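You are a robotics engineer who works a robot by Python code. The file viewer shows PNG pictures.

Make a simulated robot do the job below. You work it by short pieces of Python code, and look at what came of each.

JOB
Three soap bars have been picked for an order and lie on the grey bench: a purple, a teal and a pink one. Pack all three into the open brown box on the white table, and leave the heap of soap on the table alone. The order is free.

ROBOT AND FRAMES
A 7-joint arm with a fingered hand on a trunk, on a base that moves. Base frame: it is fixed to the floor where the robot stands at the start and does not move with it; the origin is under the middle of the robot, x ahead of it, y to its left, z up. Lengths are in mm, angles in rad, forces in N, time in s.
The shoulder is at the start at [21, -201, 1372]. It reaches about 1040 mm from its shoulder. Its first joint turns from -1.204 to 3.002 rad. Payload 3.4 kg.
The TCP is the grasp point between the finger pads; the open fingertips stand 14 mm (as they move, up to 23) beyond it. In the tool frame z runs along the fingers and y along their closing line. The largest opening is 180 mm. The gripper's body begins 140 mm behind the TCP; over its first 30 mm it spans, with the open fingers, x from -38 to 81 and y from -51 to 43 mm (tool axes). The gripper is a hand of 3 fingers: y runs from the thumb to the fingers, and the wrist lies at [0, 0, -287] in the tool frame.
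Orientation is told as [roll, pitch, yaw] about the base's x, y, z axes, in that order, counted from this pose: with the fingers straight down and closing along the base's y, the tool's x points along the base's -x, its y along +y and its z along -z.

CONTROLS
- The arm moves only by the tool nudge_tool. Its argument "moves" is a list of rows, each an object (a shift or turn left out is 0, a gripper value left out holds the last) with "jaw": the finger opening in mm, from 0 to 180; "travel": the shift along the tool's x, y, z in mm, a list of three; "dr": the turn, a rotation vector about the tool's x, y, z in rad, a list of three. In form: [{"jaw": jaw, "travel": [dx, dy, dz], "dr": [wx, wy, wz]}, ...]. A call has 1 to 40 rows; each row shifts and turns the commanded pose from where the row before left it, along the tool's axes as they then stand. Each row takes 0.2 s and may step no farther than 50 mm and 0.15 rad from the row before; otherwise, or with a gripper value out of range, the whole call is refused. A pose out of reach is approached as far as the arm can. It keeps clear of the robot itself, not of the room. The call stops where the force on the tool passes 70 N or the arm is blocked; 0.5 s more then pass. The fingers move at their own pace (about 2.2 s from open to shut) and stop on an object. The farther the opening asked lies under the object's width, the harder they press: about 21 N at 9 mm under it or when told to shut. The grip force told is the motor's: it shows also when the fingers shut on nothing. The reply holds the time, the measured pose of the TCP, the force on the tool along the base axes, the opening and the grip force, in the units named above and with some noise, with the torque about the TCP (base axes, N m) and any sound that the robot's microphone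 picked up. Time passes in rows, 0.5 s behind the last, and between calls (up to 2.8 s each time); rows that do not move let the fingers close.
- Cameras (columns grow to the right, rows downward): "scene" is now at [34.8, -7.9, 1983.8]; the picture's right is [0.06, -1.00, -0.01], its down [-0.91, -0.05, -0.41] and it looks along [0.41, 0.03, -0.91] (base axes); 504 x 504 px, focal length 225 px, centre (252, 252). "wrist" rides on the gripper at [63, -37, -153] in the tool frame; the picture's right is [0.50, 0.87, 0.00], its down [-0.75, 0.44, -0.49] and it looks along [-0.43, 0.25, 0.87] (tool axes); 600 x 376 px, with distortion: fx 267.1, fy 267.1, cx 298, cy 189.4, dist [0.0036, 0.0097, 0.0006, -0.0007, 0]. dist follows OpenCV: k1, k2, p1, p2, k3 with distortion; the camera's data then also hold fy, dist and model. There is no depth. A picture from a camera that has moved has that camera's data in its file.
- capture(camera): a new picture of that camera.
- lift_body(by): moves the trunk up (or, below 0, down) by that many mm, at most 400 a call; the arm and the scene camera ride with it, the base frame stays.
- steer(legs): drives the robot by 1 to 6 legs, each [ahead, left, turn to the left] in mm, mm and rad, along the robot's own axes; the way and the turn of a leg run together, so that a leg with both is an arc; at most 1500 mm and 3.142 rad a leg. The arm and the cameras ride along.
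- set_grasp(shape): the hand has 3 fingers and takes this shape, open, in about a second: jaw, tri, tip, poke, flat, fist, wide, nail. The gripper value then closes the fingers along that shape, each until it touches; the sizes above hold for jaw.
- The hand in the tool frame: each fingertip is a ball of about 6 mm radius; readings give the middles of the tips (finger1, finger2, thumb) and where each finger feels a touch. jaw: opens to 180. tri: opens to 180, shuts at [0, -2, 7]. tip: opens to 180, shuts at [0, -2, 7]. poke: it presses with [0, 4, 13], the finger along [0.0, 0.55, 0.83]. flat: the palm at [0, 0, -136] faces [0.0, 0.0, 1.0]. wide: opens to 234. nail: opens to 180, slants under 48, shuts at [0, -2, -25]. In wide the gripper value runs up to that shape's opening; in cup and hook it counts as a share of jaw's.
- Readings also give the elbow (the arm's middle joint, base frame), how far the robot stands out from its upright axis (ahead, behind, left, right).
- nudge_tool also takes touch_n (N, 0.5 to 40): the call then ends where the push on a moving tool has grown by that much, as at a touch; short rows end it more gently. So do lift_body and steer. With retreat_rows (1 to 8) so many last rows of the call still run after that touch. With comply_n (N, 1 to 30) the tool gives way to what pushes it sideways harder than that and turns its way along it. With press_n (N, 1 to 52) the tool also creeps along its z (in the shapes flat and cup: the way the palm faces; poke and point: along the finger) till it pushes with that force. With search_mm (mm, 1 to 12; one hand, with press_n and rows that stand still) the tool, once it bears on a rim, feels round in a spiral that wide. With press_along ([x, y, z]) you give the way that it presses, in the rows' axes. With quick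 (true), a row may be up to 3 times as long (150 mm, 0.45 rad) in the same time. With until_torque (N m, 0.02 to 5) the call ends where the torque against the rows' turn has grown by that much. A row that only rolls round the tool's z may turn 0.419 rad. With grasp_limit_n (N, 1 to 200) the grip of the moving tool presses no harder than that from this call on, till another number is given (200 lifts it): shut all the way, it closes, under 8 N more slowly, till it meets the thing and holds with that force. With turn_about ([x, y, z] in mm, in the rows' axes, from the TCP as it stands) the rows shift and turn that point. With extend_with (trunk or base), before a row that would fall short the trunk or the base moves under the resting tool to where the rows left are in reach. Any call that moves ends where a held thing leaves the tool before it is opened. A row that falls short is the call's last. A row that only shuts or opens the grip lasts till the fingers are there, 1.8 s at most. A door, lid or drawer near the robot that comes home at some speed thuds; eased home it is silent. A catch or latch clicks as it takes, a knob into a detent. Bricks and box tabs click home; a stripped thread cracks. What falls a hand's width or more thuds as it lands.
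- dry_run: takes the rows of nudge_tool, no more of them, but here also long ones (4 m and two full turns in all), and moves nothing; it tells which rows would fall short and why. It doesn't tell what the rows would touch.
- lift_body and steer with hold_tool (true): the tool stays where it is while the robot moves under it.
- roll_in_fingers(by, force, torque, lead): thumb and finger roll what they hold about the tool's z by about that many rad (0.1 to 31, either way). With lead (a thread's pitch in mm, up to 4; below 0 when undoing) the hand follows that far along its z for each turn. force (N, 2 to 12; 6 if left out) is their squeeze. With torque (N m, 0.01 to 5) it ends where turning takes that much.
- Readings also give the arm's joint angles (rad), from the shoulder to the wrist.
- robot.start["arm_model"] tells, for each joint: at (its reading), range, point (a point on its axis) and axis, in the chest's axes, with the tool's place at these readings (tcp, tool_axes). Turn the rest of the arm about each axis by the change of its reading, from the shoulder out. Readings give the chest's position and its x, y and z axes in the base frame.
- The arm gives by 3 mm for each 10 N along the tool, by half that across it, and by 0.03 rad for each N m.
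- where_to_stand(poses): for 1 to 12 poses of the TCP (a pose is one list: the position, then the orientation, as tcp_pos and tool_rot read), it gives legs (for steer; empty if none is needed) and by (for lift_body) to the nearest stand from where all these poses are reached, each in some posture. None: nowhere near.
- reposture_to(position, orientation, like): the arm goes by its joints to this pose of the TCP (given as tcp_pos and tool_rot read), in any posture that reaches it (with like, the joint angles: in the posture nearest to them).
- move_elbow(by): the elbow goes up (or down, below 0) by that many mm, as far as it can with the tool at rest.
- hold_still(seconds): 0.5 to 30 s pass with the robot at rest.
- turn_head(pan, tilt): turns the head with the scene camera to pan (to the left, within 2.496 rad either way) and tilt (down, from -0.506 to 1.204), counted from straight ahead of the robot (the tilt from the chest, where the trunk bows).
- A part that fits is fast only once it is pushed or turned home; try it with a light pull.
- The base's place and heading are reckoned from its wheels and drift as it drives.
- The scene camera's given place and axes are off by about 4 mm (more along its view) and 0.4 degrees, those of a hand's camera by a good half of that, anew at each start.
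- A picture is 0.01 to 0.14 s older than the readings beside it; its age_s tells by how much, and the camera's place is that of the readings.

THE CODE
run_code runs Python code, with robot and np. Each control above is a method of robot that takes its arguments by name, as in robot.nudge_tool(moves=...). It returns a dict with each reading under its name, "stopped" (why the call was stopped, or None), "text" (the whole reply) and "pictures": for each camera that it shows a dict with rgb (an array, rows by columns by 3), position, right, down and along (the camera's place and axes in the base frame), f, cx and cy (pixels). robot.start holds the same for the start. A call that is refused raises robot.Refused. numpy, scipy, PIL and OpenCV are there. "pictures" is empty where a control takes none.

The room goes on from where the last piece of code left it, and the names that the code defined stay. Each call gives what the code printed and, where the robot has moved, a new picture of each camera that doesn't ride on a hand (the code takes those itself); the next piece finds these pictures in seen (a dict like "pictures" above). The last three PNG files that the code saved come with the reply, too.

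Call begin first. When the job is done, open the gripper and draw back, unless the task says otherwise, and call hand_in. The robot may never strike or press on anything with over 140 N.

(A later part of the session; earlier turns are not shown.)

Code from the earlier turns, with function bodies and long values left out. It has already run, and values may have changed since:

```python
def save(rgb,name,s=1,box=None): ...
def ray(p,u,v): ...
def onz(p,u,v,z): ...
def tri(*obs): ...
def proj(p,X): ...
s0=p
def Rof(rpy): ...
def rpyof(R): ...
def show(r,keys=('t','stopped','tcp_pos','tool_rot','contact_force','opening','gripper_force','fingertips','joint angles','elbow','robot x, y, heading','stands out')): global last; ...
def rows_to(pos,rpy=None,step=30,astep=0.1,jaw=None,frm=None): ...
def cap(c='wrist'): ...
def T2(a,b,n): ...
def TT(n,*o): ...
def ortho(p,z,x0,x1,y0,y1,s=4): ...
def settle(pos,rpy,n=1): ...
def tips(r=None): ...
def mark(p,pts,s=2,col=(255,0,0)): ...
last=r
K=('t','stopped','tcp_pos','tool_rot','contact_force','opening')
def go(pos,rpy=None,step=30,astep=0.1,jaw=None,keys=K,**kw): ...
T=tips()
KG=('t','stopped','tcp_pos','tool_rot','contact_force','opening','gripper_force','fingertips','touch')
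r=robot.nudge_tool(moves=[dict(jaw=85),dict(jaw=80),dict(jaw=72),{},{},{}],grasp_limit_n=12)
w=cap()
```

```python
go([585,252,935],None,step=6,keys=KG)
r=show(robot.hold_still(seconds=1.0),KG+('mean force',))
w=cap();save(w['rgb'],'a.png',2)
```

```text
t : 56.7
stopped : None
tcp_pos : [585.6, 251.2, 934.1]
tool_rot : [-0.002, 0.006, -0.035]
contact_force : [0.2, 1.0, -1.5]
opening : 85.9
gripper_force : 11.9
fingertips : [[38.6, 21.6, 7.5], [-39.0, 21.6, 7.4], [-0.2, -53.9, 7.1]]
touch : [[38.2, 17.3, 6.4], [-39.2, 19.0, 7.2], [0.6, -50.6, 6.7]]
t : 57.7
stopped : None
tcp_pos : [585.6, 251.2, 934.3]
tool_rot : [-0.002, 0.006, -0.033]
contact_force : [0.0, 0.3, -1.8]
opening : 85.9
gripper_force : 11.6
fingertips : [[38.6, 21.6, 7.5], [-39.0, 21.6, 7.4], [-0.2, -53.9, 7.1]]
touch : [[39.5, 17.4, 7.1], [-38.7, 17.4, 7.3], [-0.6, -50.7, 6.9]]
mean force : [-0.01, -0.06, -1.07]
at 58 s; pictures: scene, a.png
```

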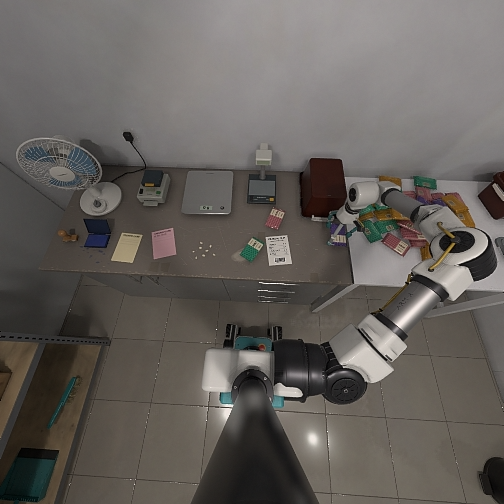

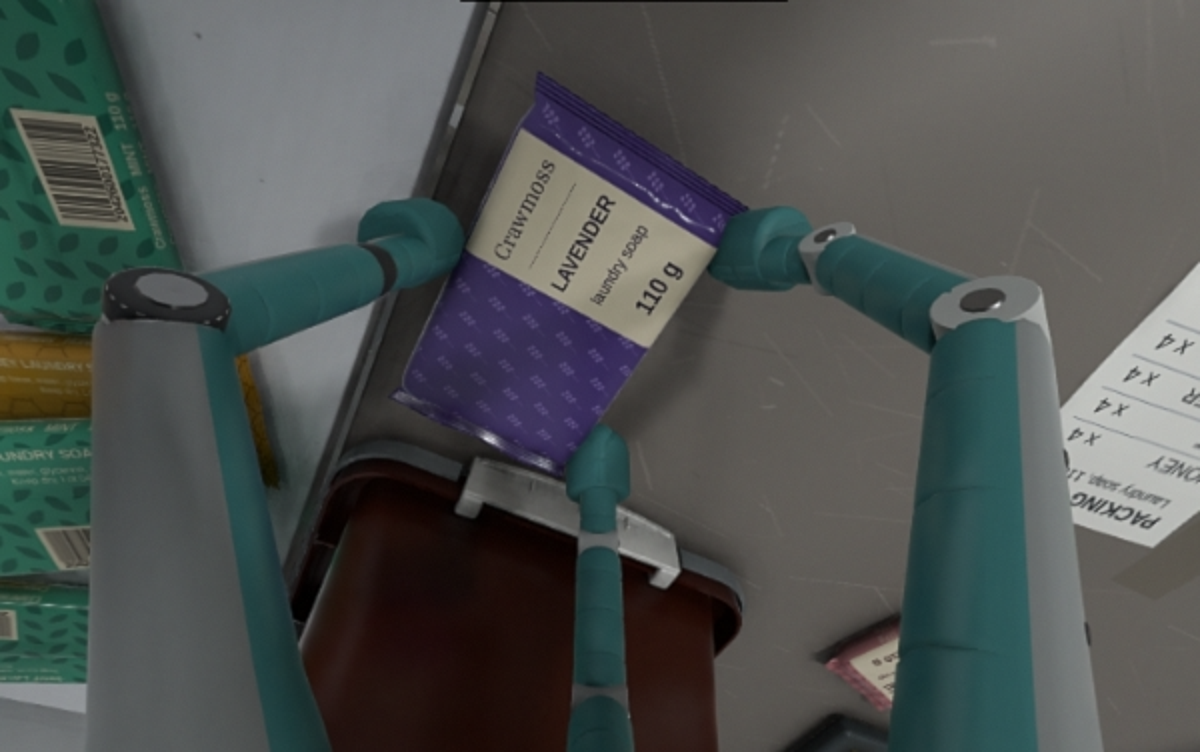

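```python
go([540,255,1030],None,step=20)
go([450,255,1170],[0,0,0],step=25,keys=KG+('joint angles','elbow','stands out'))
print('casters',onz(s0,232,322,40),onz(s0,276,322,40))
r=robot.steer(legs=[[0,-750,0]]);show(r,KG+('joint angles','elbow','stands out','robot x, y, heading'))
w=cap();save(w['rgb'],'a.png',2);s3=cap('scene');save(s3['rgb'],'b.png',4,(230,130,480,330))
```

```text
t : 59.4
stopped : None
tcp_pos : [538.9, 255.9, 1029.6]
tool_rot : [-0.001, 0.003, -0.032]
contact_force : [-0.3, 0.2, -0.2]
opening : 85.9
t : 61.6
stopped : None
tcp_pos : [451.1, 253.2, 1170.3]
tool_rot : [-0.001, -0.002, 0.001]
contact_force : [-0.5, 0.5, -1.0]
opening : 85.9
gripper_force : 11.5
fingertips : [[38.6, 21.6, 7.5], [-39.0, 21.6, 7.4], [-0.2, -53.9, 7.1]]
touch : [[39.6, 17.6, 7.7], [-39.4, 17.2, 6.7], [0.0, -51.6, 7.7]]
joint angles : [-0.208, 2.265, 0.291, 1.728, -0.918, 1.456, 1.887]
elbow : [119.6, 111.6, 1479.8]
stands out : [527.0, 257.0, 247.0, 581.0]
casters [258.7 183.   40. ] [ 279.6 -182.2   40. ]
t : 66.2
stopped : None
tcp_pos : [462.6, -482.6, 1170.7]
tool_rot : [0.002, 0.001, 0.012]
contact_force : [0.5, 0.4, -1.0]
opening : 85.8
gripper_force : 12.5
fingertips : [[38.6, 21.6, 7.5], [-39.0, 21.6, 7.4], [-0.2, -53.9, 7.1]]
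touch : [[39.0, 17.9, 6.8], [-38.4, 17.8, 7.0], [0.0, -51.0, 7.0]]
joint angles : [-0.209, 2.265, 0.293, 1.726, -0.913, 1.457, 1.885]
elbow : [137.7, -631.6, 1484.1]
stands out : [527.0, 256.0, 251.0, 580.0]
robot x, y, heading : [4.6, -144.1, 0.016]
at 66 s; pictures: scene, a.png, b.png
```

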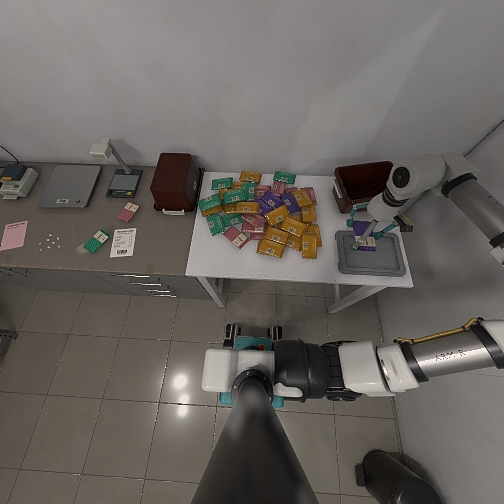

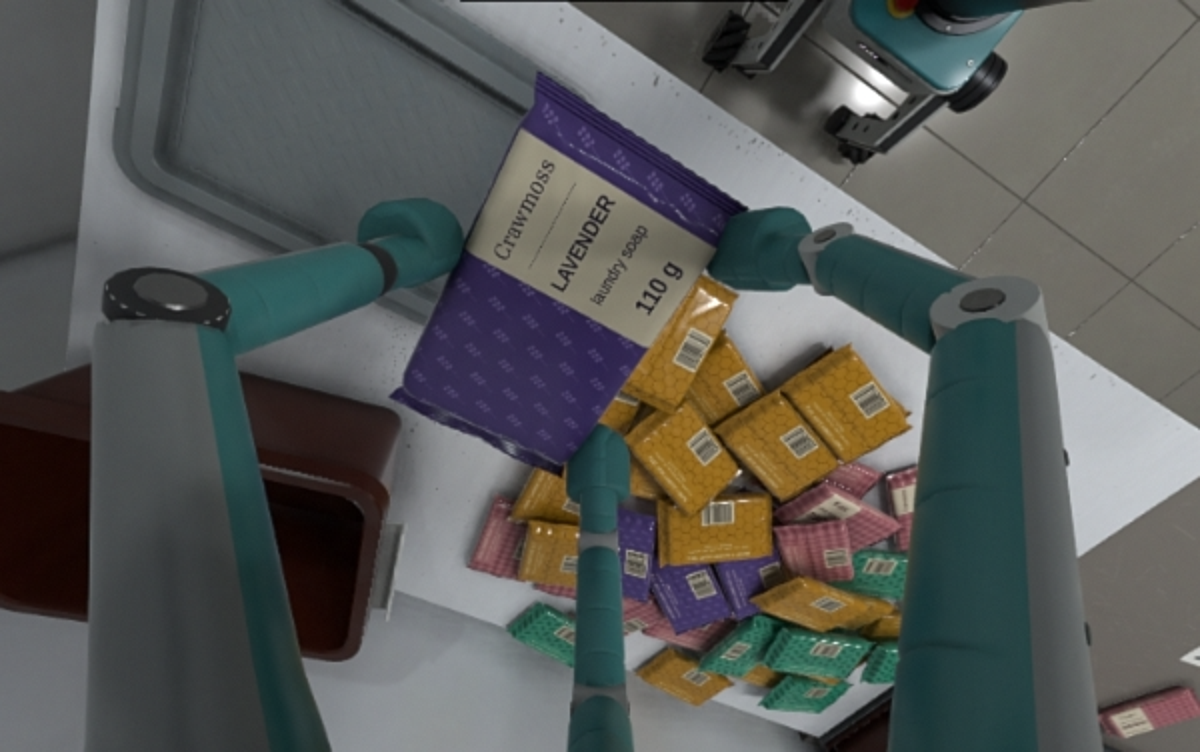

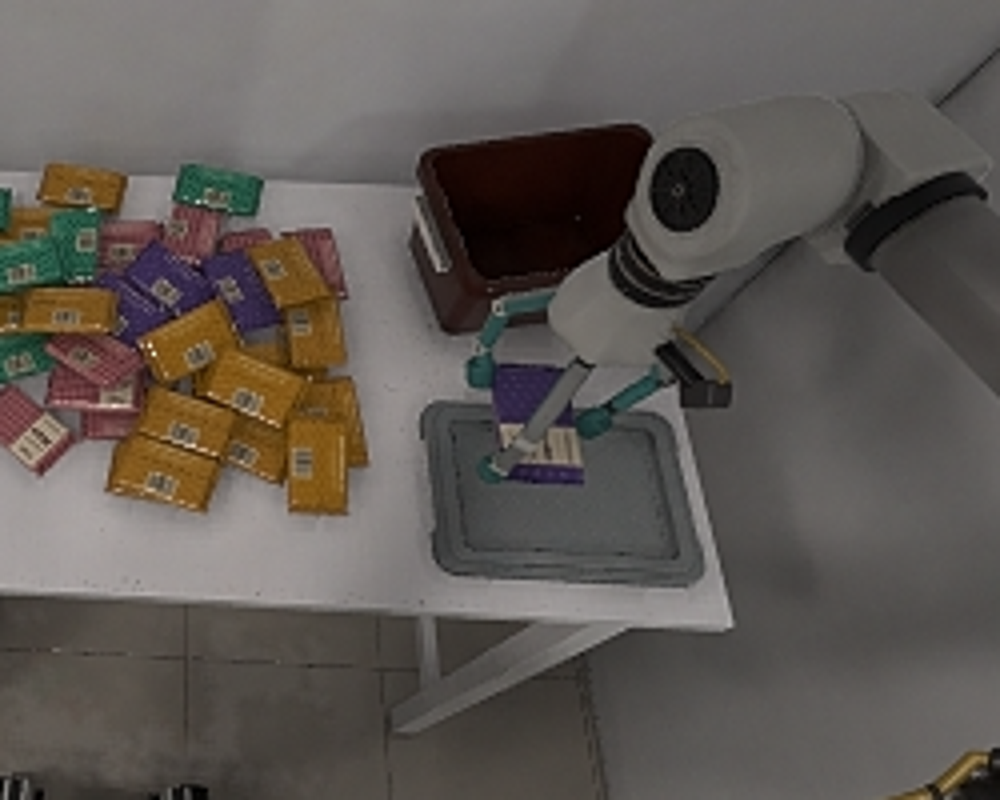

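```python
w10=w
def S(u,v): return (s3,230+u/4,130+v/4)
print('legs',onz(*S(400,730),0),onz(s3,222,307,0),onz(*S(432,690),0))
print('latch',tri(S(440,268),(w10,398/2,524/2)),tri(S(418,198),(w10,388/2,620/2)))
print('bottom corner',tri(S(450,332),(w10,398/2,412/2)))
for z in (1020,1040):
    print(z,[onz(*S(u,v),z) for u,v in ((415,150),(645,120),(475,295))],[onz(s0,280+u/5,140+v/5,z) for u,v in ((348,207),(603,170),(410,365))])
print(robot.where_to_stand(poses=[[840,-640,1150,0,0,0],[840,-640,910,0,0,0]])['text'])
```

```text
legs [ 412.9 -741.3    0. ] [390.9 133.4   0. ] [ 498.7 -811.9    0. ]
latch (array([ 760.1, -498.3, 1000.7]), [3.5, 3.5]) (array([ 837.1, -468.7, 1029.5]), [3.4, 3.4])
bottom corner (array([ 734.2, -541.5,  906.1]), [6.7, 6.7])
1020 [array([ 925.5, -477. , 1020. ]), array([ 995.5, -765.2, 1020. ]), array([ 713.7, -528.7, 1020. ])] [array([ 917. , -484.5, 1020. ]), array([ 984.5, -771.9, 1020. ]), array([ 713.9, -522.7, 1020. ])]
1040 [array([ 905.1, -469. , 1040. ]), array([ 973.4, -750.3, 1040. ]), array([ 698.4, -519.5, 1040. ])] [array([ 898.7, -474.6, 1040. ]), array([ 964.8, -756.1, 1040. ]), array([ 699.8, -512. , 1040. ])]
legs: [[225.0, -225.0, 0.0]]
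by: 0.0
at 66 s; pictures: scene
```

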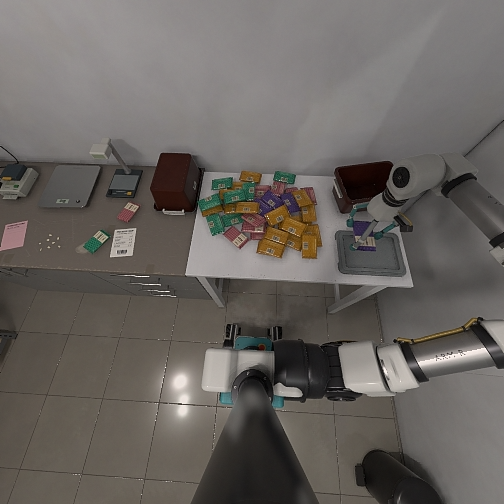

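```python
KS=KG+('joint angles','elbow','stands out','robot x, y, heading')
r=robot.steer(legs=[[0,-170,0],[190,0,0]]);show(r,KS)
robot.hold_still(seconds=0.5)
w11=cap();save(w11['rgb'],'a.png',2);s4=cap('scene');save(s4['rgb'],'b.png',4,(230,130,480,330))
```

```text
t : 69.5
stopped : None
tcp_pos : [655.6, -632.9, 1174.5]
tool_rot : [-0.011, 0.0, 0.016]
contact_force : [-0.7, 0.1, 0.1]
opening : 85.8
gripper_force : 12.1
fingertips : [[38.6, 21.6, 7.5], [-39.0, 21.6, 7.4], [-0.2, -53.9, 7.1]]
touch : [[39.6, 18.6, 7.1], [-38.9, 17.8, 7.0], [0.1, -51.6, 7.5]]
joint angles : [-0.209, 2.265, 0.293, 1.726, -0.913, 1.457, 1.885]
elbow : [329.4, -788.9, 1480.7]
stands out : [526.0, 284.0, 251.0, 567.0]
robot x, y, heading : [195.7, -302.0, 0.018]
at 70 s; pictures: scene, a.png, b.png
```

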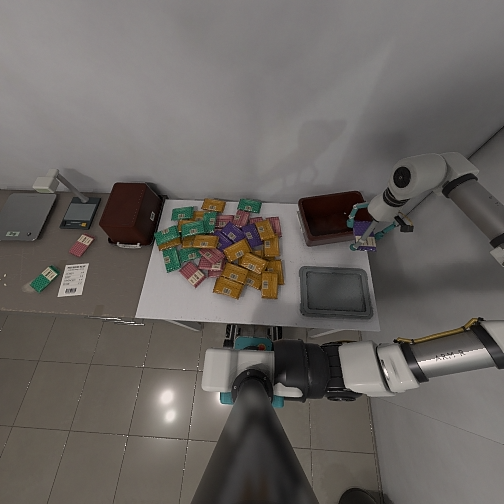

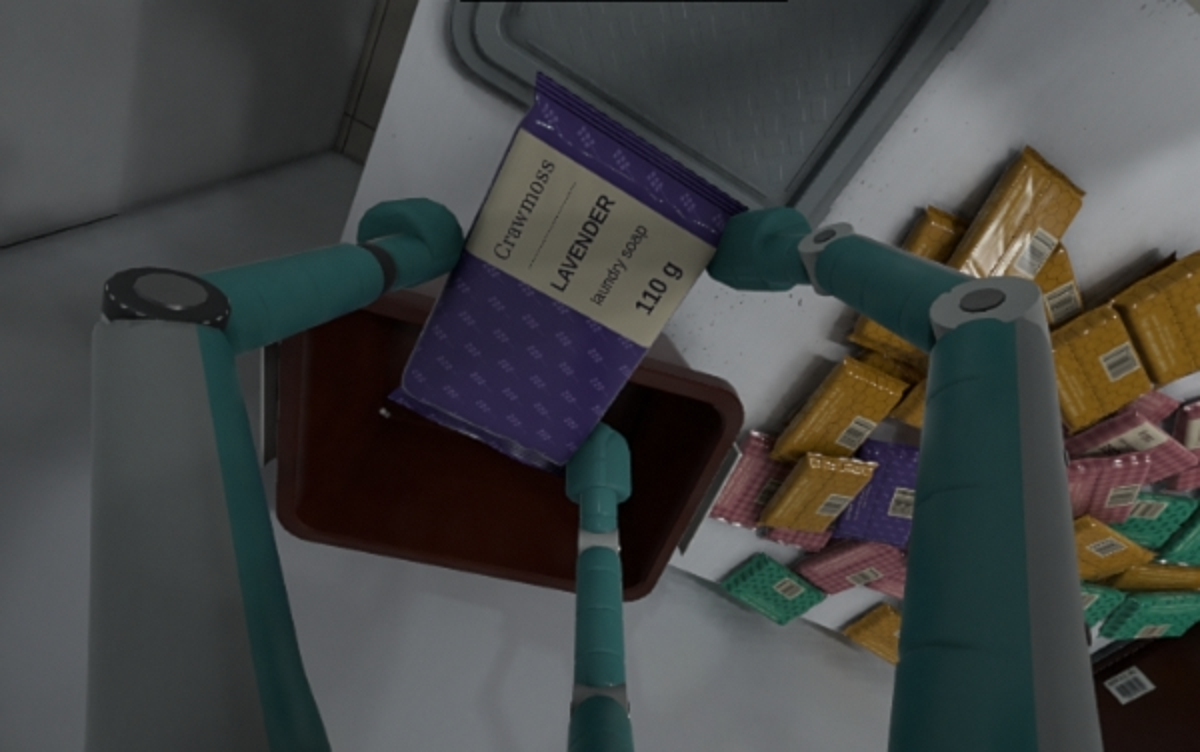

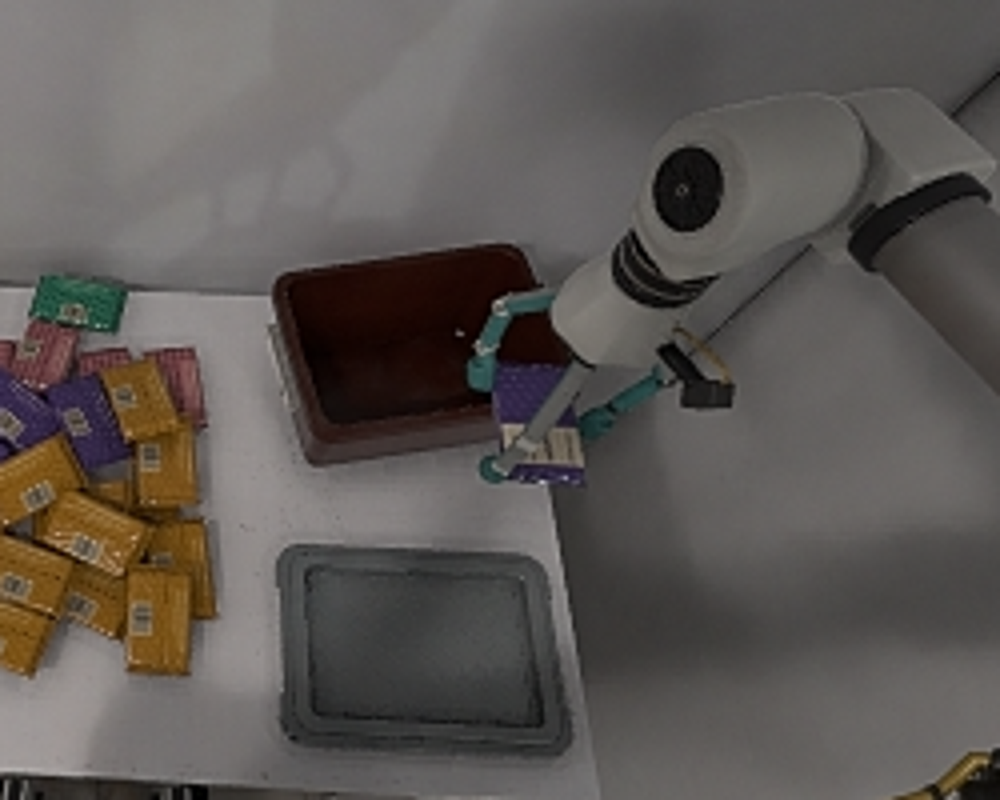

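```python
go([760,-560,1175],[0,0,0.1],step=20,keys=KS)
robot.hold_still(seconds=0.6)
w12=cap();save(w12['rgb'],'a.png',2)
def gam(im,g=0.55): return (255*(im/255.)**g).astype(np.uint8)
save(np.vstack([np.hstack([gam(ortho(q,z,670,1010,-830,-440,1.4)) for q in (s4,w11,w12)]) for z in (1020,1040)]),'b.png')
```

```text
t : 73.0
stopped : None
tcp_pos : [758.9, -572.5, 1173.4]
tool_rot : [0.011, -0.002, 0.1]
contact_force : [0.3, 0.0, -1.1]
opening : 85.6
gripper_force : 12.3
fingertips : [[38.6, 21.6, 7.5], [-39.0, 21.6, 7.4], [-0.2, -53.9, 7.1]]
touch : [[39.5, 18.4, 7.4], [-38.9, 18.1, 7.2], [0.1, -51.0, 7.2]]
joint angles : [-0.607, 2.416, 0.639, 1.424, -0.899, 1.489, 1.841]
elbow : [441.1, -739.5, 1469.3]
stands out : [628.0, 282.0, 250.0, 529.0]
robot x, y, heading : [197.9, -304.2, 0.019]
at 74 s; pictures: scene, a.png, b.png
```

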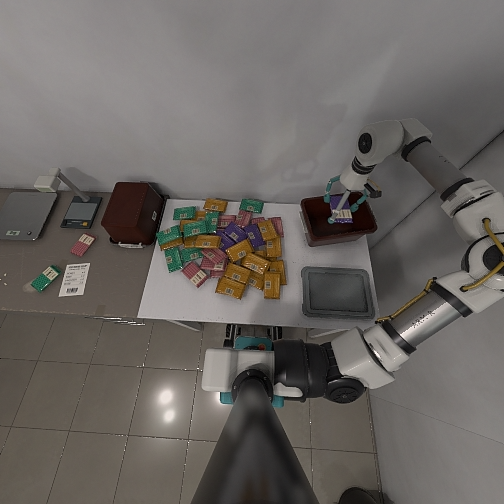

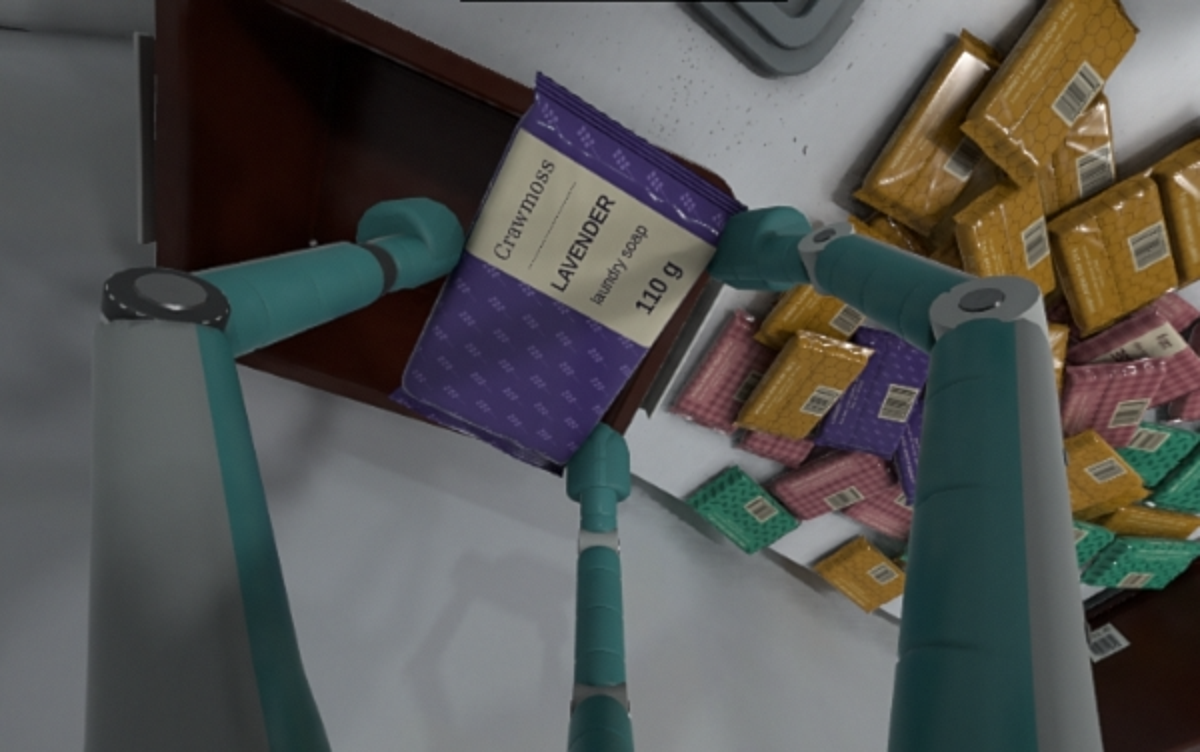

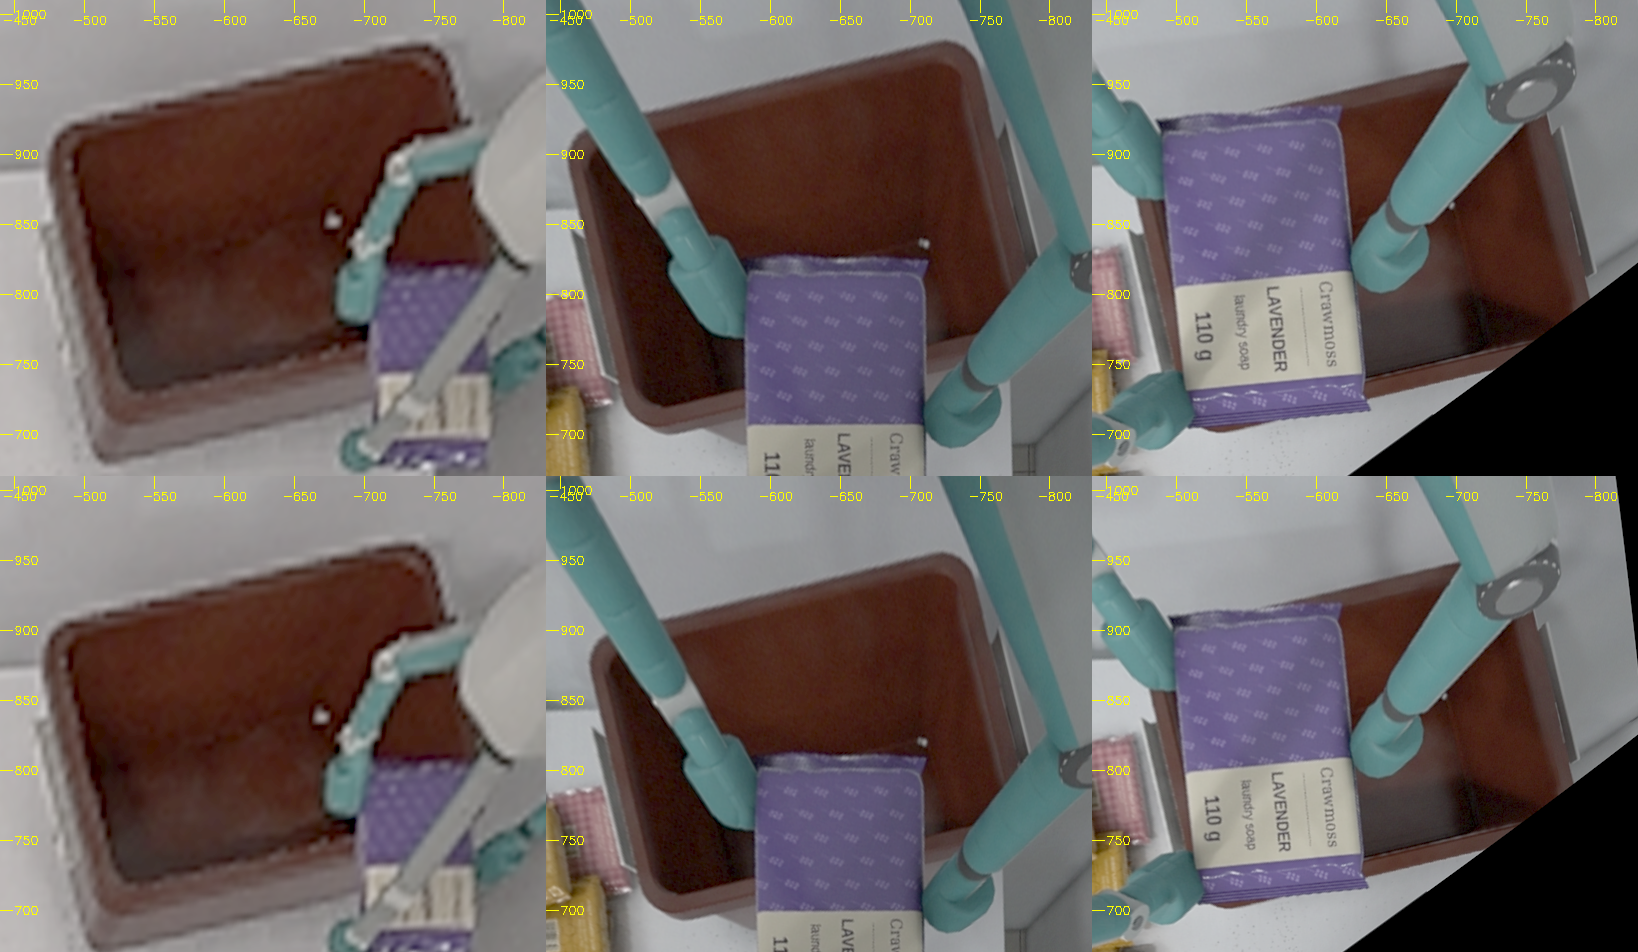

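```python
print('spot',tri((s4,230+461/4,130+333/4),(w11,192,206),(w12,156.5,121.5)))
YB=0.224+np.pi/2
rows=rows_to([819.5,-629,1150],[0,0,YB],step=20,astep=0.08)
rows2=rows_to([819.5,-629,912],[0,0,YB],step=30,frm=([819.5,-629,1150],[0,0,YB]))
print(len(rows),robot.dry_run(moves=rows+rows2)['text'])
```

```text
spot (array([ 912.4, -717.8,  929.5]), [3.9, 3.4, 2.9])
22 every row is in reach
fingertips at the last pose, as now bent (base frame): [[808.0, -671.0, 904.0], [791.0, -595.0, 904.0], [874.0, -616.0, 904.0]]
at 74 s; pictures: scene
```

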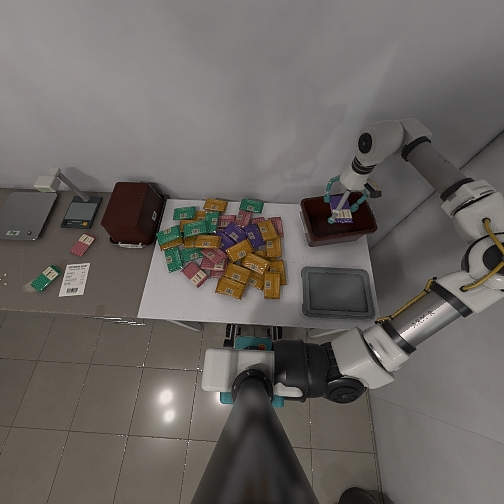

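```python
go([819.5,-629,1150],[0,0,YB],step=20,astep=0.08,keys=KS)
go([819.5,-629,1090],[0,0,YB],step=15,keys=KS)
robot.hold_still(seconds=0.6)
w13=cap();save(gam(w13['rgb'],0.7),'a.png',2)
save(np.hstack([gam(ortho(q,1032,670,1010,-830,-440,2)) for q in (w11,w13)]),'b.png')
```

```text
t : 79.4
stopped : None
tcp_pos : [821.4, -628.5, 1149.5]
tool_rot : [0.003, 0.002, 1.792]
contact_force : [0.2, -0.2, -0.2]
opening : 85.7
gripper_force : 12.3
fingertips : [[38.6, 21.6, 7.5], [-39.0, 21.6, 7.4], [-0.2, -53.9, 7.1]]
touch : [[38.5, 18.2, 6.8], [-38.4, 18.0, 7.1], [-0.3, -50.8, 7.5]]
joint angles : [-0.841, 2.395, 0.846, 1.147, -1.051, 1.597, 0.023]
elbow : [478.8, -740.0, 1413.9]
stands out : [704.0, 281.0, 250.0, 535.0]
robot x, y, heading : [197.8, -304.6, 0.019]
t : 80.7
stopped : None
tcp_pos : [820.9, -629.3, 1089.3]
tool_rot : [-0.002, 0.002, 1.797]
contact_force : [-0.1, 0.5, -1.0]
opening : 85.7
gripper_force : 12.2
fingertips : [[38.6, 21.6, 7.5], [-39.0, 21.6, 7.4], [-0.2, -53.9, 7.1]]
touch : [[39.1, 19.1, 6.6], [-39.0, 18.4, 7.5], [0.3, -51.3, 6.7]]
joint angles : [-0.89, 2.358, 0.81, 1.232, -1.073, 1.477, 0.047]
elbow : [479.7, -753.0, 1400.3]
stands out : [703.0, 281.0, 250.0, 546.0]
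robot x, y, heading : [197.8, -304.6, 0.019]
at 81 s; pictures: scene, a.png, b.png
```

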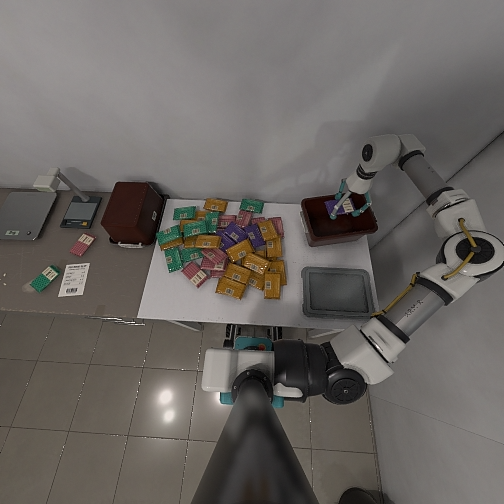

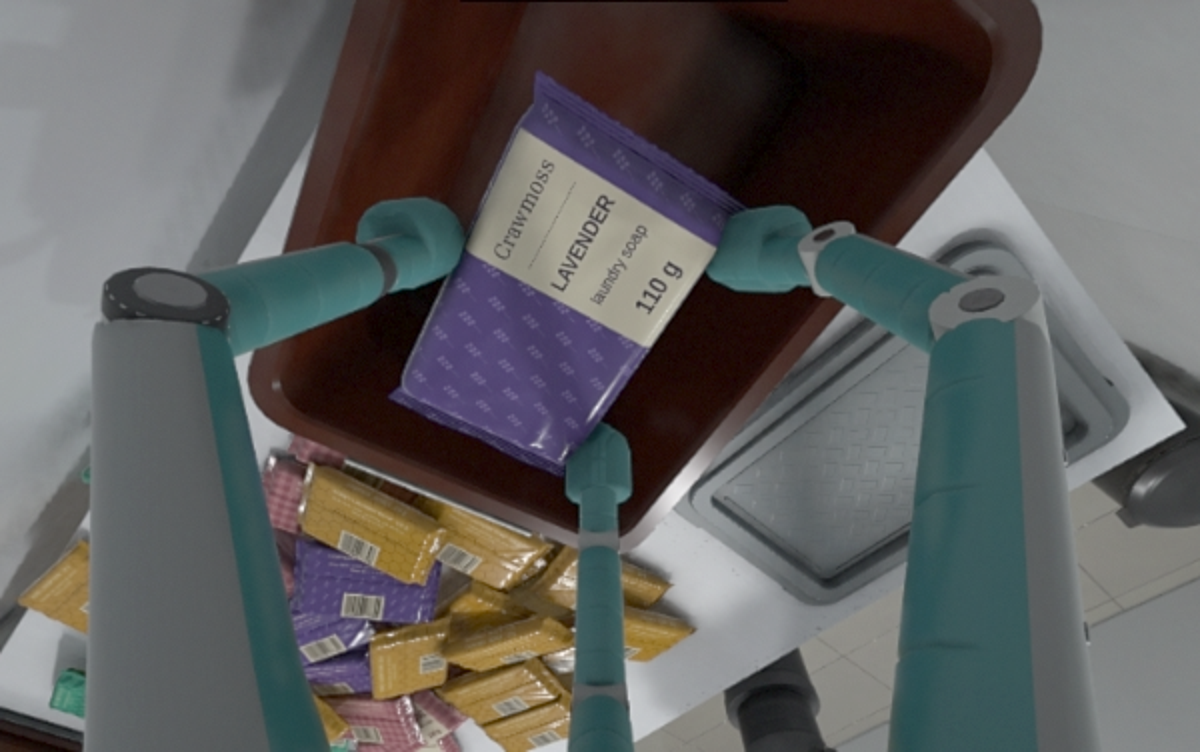

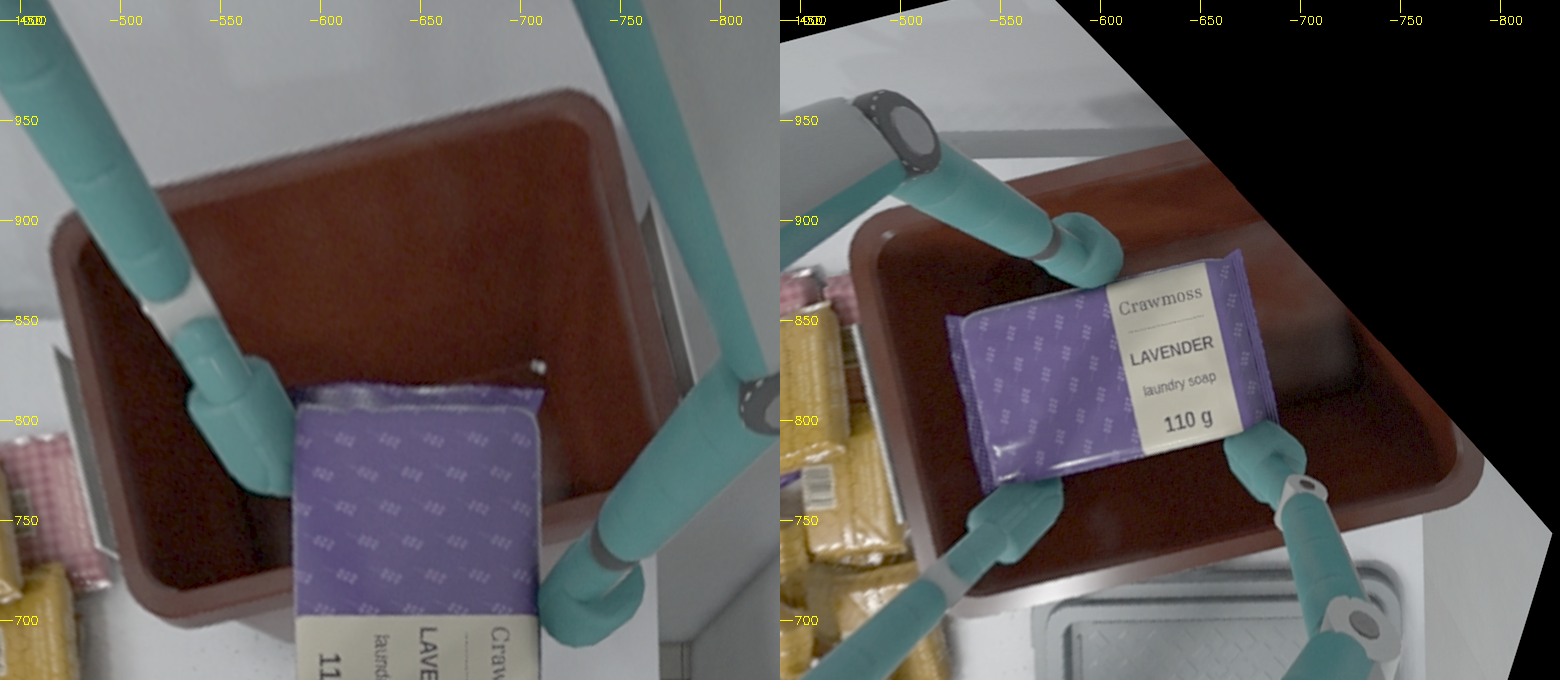

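```python
BX=[816,-633]
go(BX+[1040],[0,0,YB],step=15)
go(BX+[950],[0,0,YB],step=5,touch_n=4,keys=KG)
w=cap();save(gam(w['rgb'],0.7),'a.png',2)
if not last['stopped']:
    go(BX+[905],[0,0,YB],step=2,touch_n=3,keys=KG)
show(robot.hold_still(seconds=0.6),('tcp_pos','mean force','moment','touch'))
w=cap();save(gam(w['rgb'],0.7),'b.png',2)
```

```text
t : 82.6
stopped : None
tcp_pos : [814.3, -631.5, 1039.8]
tool_rot : [-0.001, -0.005, 1.798]
contact_force : [-0.7, 0.6, -0.1]
opening : 85.7
t : 86.7
stopped : None
tcp_pos : [815.8, -632.8, 951.5]
tool_rot : [0.003, 0.0, 1.79]
contact_force : [0.1, -0.5, -0.2]
opening : 85.7
gripper_force : 12.2
fingertips : [[38.6, 21.6, 7.5], [-39.0, 21.6, 7.4], [-0.2, -53.9, 7.1]]
touch : [[39.2, 18.0, 7.7], [-38.6, 17.8, 7.6], [-0.2, -50.7, 7.0]]
t : 91.4
stopped : stopped in row 21: the force on the tool changed by as much as was asked; the commanded pose now lies on the row's line, as far along as the tool got
tcp_pos : [817.3, -633.4, 917.8]
tool_rot : [-0.004, 0.001, 1.798]
contact_force : [0.1, 0.9, 0.2]
opening : 85.6
gripper_force : 12.1
fingertips : [[38.6, 21.6, 7.5], [-39.0, 21.6, 7.4], [-0.2, -53.9, 7.1]]
touch : [[39.5, 17.6, 7.0], [-39.2, 18.1, 6.8], [-0.2, -50.8, 6.8]]
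tcp_pos : [817.3, -633.5, 917.8]
mean force : [0.24, 0.14, -0.14]
moment : [-0.05, 0.03, 0.01]
touch : [[39.2, 17.9, 6.8], [-39.1, 17.7, 7.4], [0.3, -50.5, 8.0]]
at 92 s; pictures: scene, a.png, b.png
```

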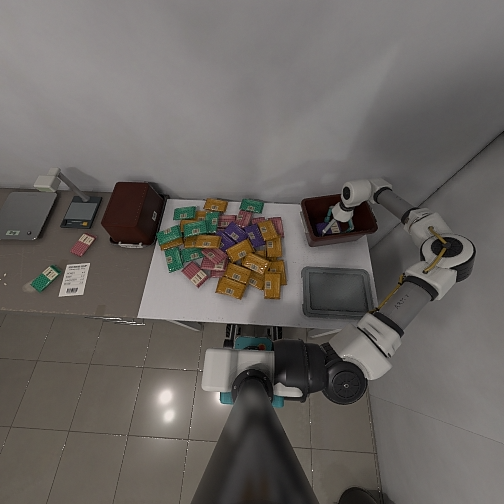

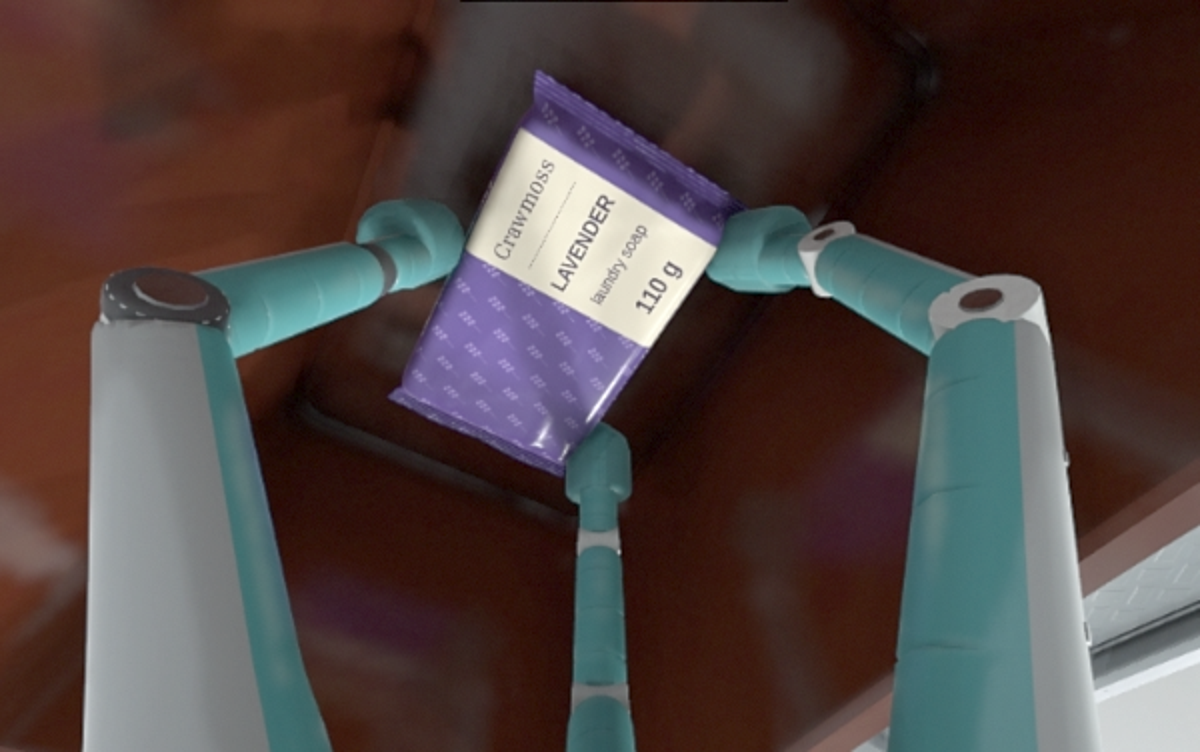

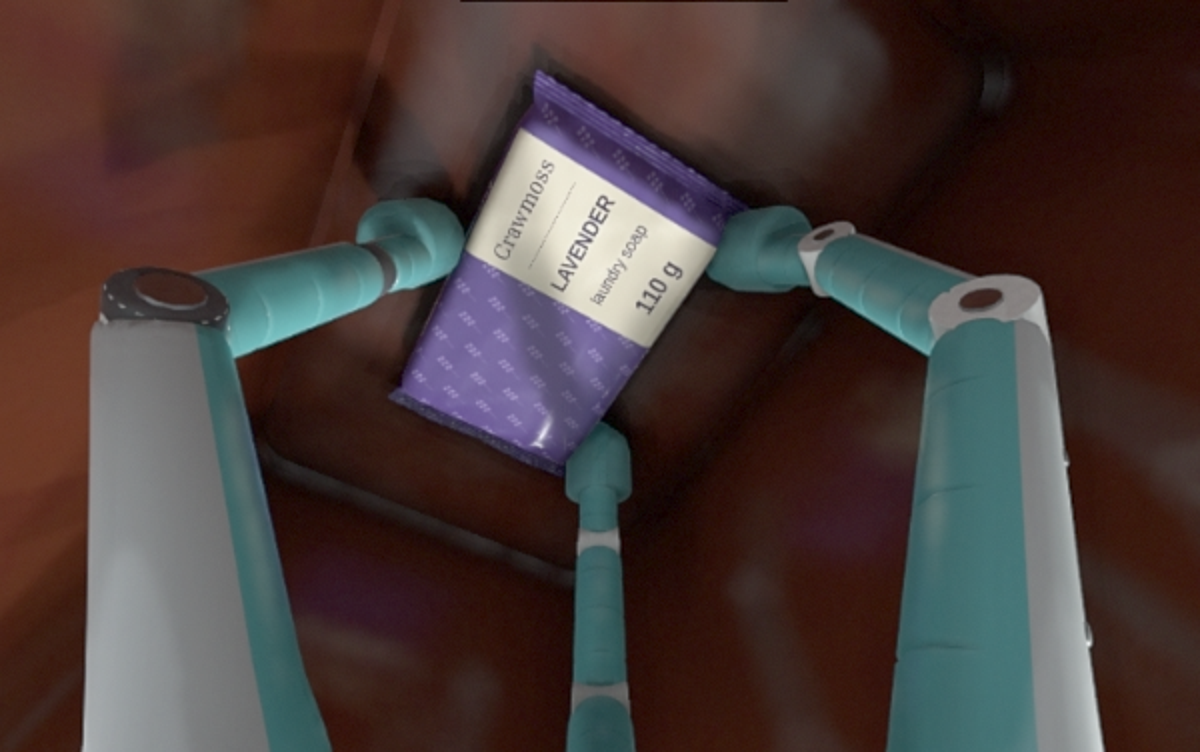

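```python
show(robot.nudge_tool(moves=[dict(jaw=90),dict(jaw=96),dict(jaw=103),{},{}]),KG)
go(BX+[960],[0,0,YB],step=5,touch_n=4,keys=KG)
if not last['stopped']:
    go(BX+[1150],[0,0,YB],step=20,keys=KG)
robot.hold_still(seconds=0.5)
w14=cap();save(gam(w14['rgb'],0.7),'a.png',2)
save(np.hstack([gam(ortho(w14,z,670,1010,-830,-440,2)) for z in (1032,910)]),'b.png')
```

```text
t : 93.9
stopped : None
tcp_pos : [817.0, -632.8, 917.8]
tool_rot : [-0.004, 0.001, 1.798]
contact_force : [0.1, 0.7, 1.0]
opening : 101.9
gripper_force : 0.1
fingertips : [[49.9, 28.7, 7.0], [-50.2, 28.8, 7.6], [0.3, -59.0, 6.7]]
t : 96.2
stopped : None
tcp_pos : [816.0, -633.5, 958.7]
tool_rot : [0.002, -0.003, 1.789]
contact_force : [0.3, -0.2, 0.3]
opening : 102.0
gripper_force : 0.1
fingertips : [[49.9, 28.7, 7.0], [-50.2, 28.8, 7.6], [0.3, -59.0, 6.7]]
t : 98.8
stopped : None
tcp_pos : [815.0, -630.5, 1148.9]
tool_rot : [0.0, 0.003, 1.795]
contact_force : [-0.3, 0.0, 0.4]
opening : 102.0
gripper_force : 0.1
fingertips : [[49.9, 28.7, 7.0], [-50.2, 28.8, 7.6], [0.3, -59.0, 6.7]]
at 99 s; pictures: scene, a.png, b.png
```

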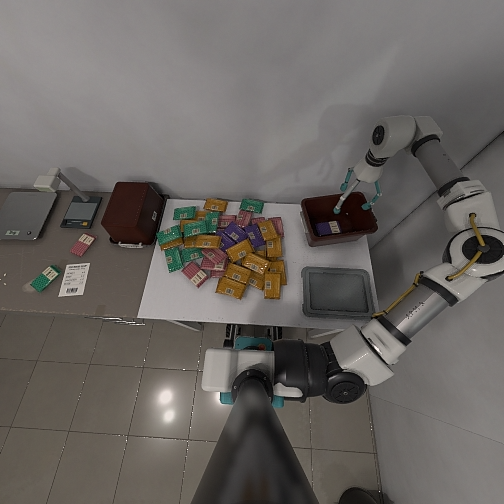

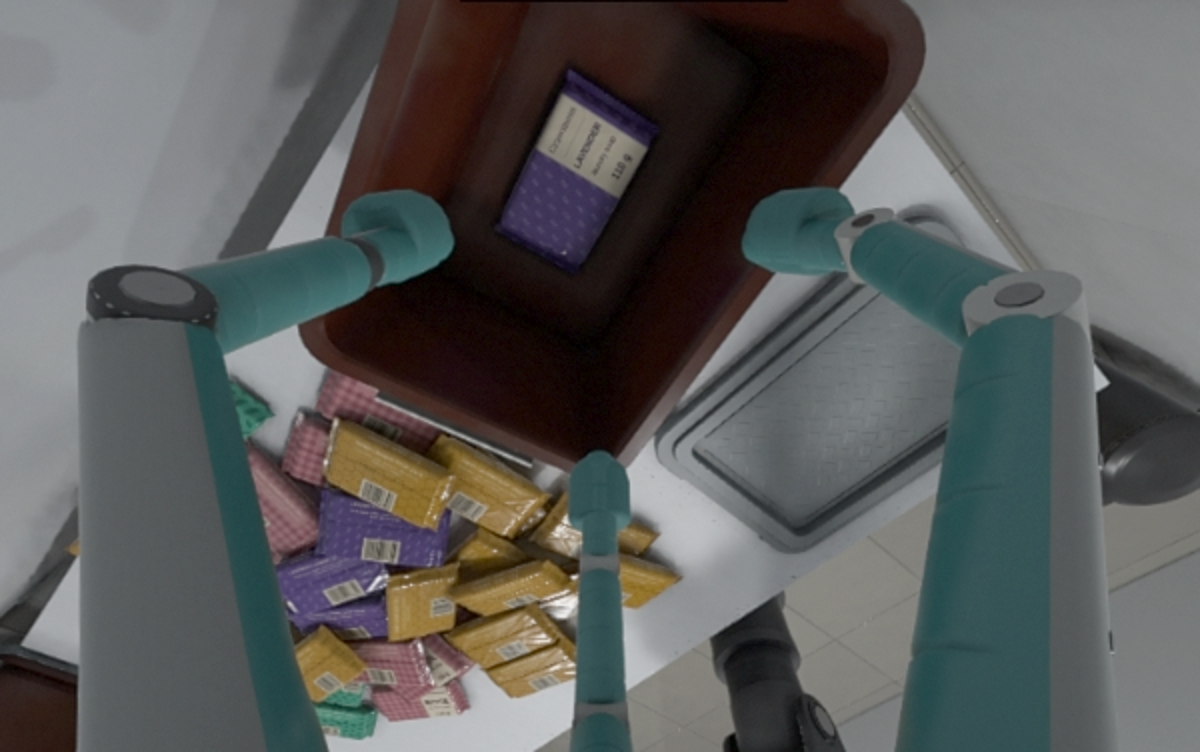

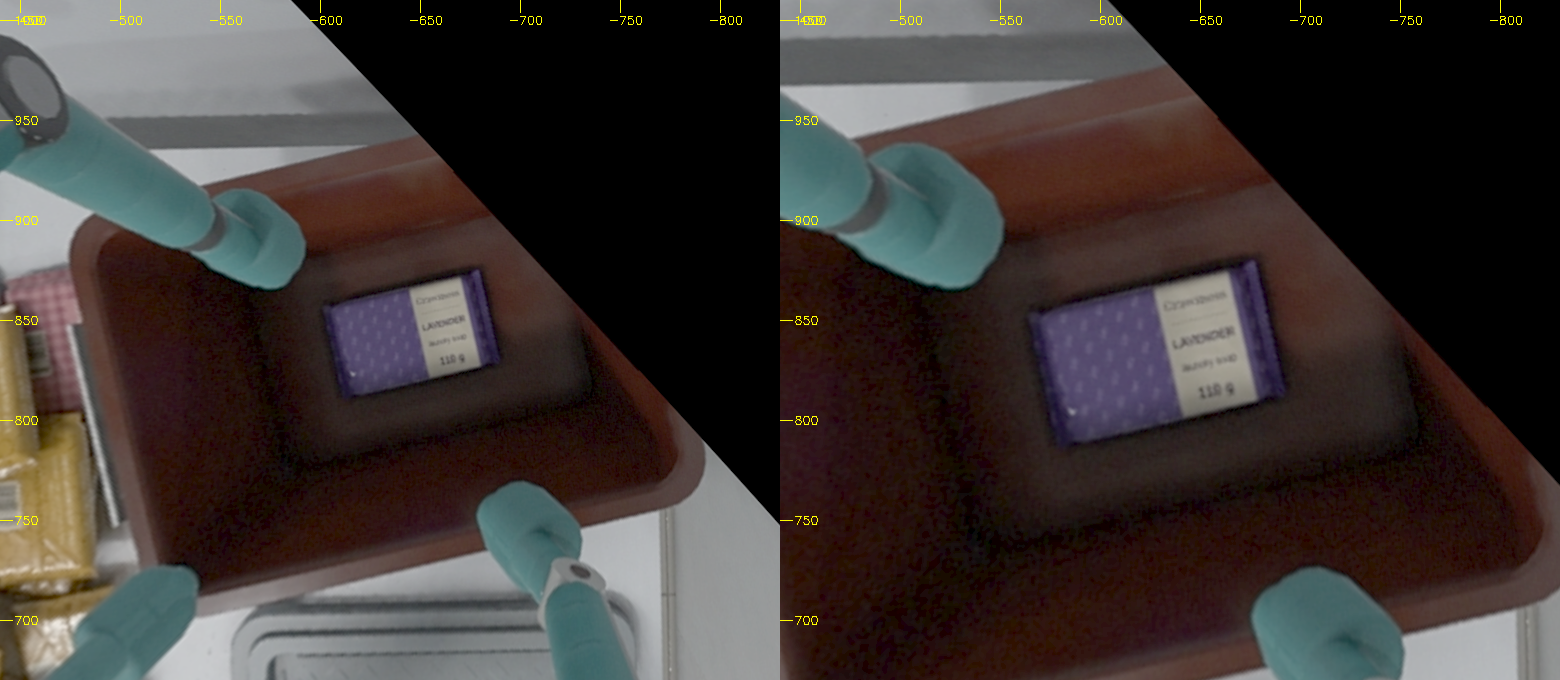

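```python
go([650,-620,1175],[0,0,0.0],step=25,astep=0.1,keys=KS)
r=robot.steer(legs=[[-195,0,-0.019],[0,1130,0]]);show(r,KS)
robot.hold_still(seconds=0.5)
w15=cap();save(w15['rgb'],'a.png',2)
save(ortho(w15,896,400,820,400,760,2.5),'b.png')
```

```text
t : 103.5
stopped : None
tcp_pos : [651.0, -622.1, 1175.4]
tool_rot : [-0.004, -0.005, 0.004]
contact_force : [-0.2, 0.4, -0.5]
opening : 102.0
gripper_force : 0.0
fingertips : [[49.9, 28.7, 7.0], [-50.2, 28.8, 7.6], [0.3, -59.0, 6.7]]
joint angles : [-0.278, 2.213, 0.454, 1.758, -0.974, 1.518, 2.007]
elbow : [338.8, -802.3, 1467.1]
stands out : [525.0, 281.0, 250.0, 593.0]
robot x, y, heading : [197.8, -304.6, 0.019]
t : 110.4
stopped : None
tcp_pos : [461.0, 502.2, 1175.0]
tool_rot : [-0.002, 0.003, -0.006]
contact_force : [0.6, 0.3, 0.3]
opening : 102.0
gripper_force : 0.0
fingertips : [[49.9, 28.7, 7.0], [-50.2, 28.8, 7.6], [0.3, -59.0, 6.7]]
joint angles : [-0.279, 2.21, 0.452, 1.751, -0.972, 1.524, 1.998]
elbow : [148.5, 325.3, 1465.9]
stands out : [525.0, 270.0, 256.0, 593.0]
robot x, y, heading : [10.9, 826.9, 0.009]
at 111 s; pictures: scene, a.png, b.png
```

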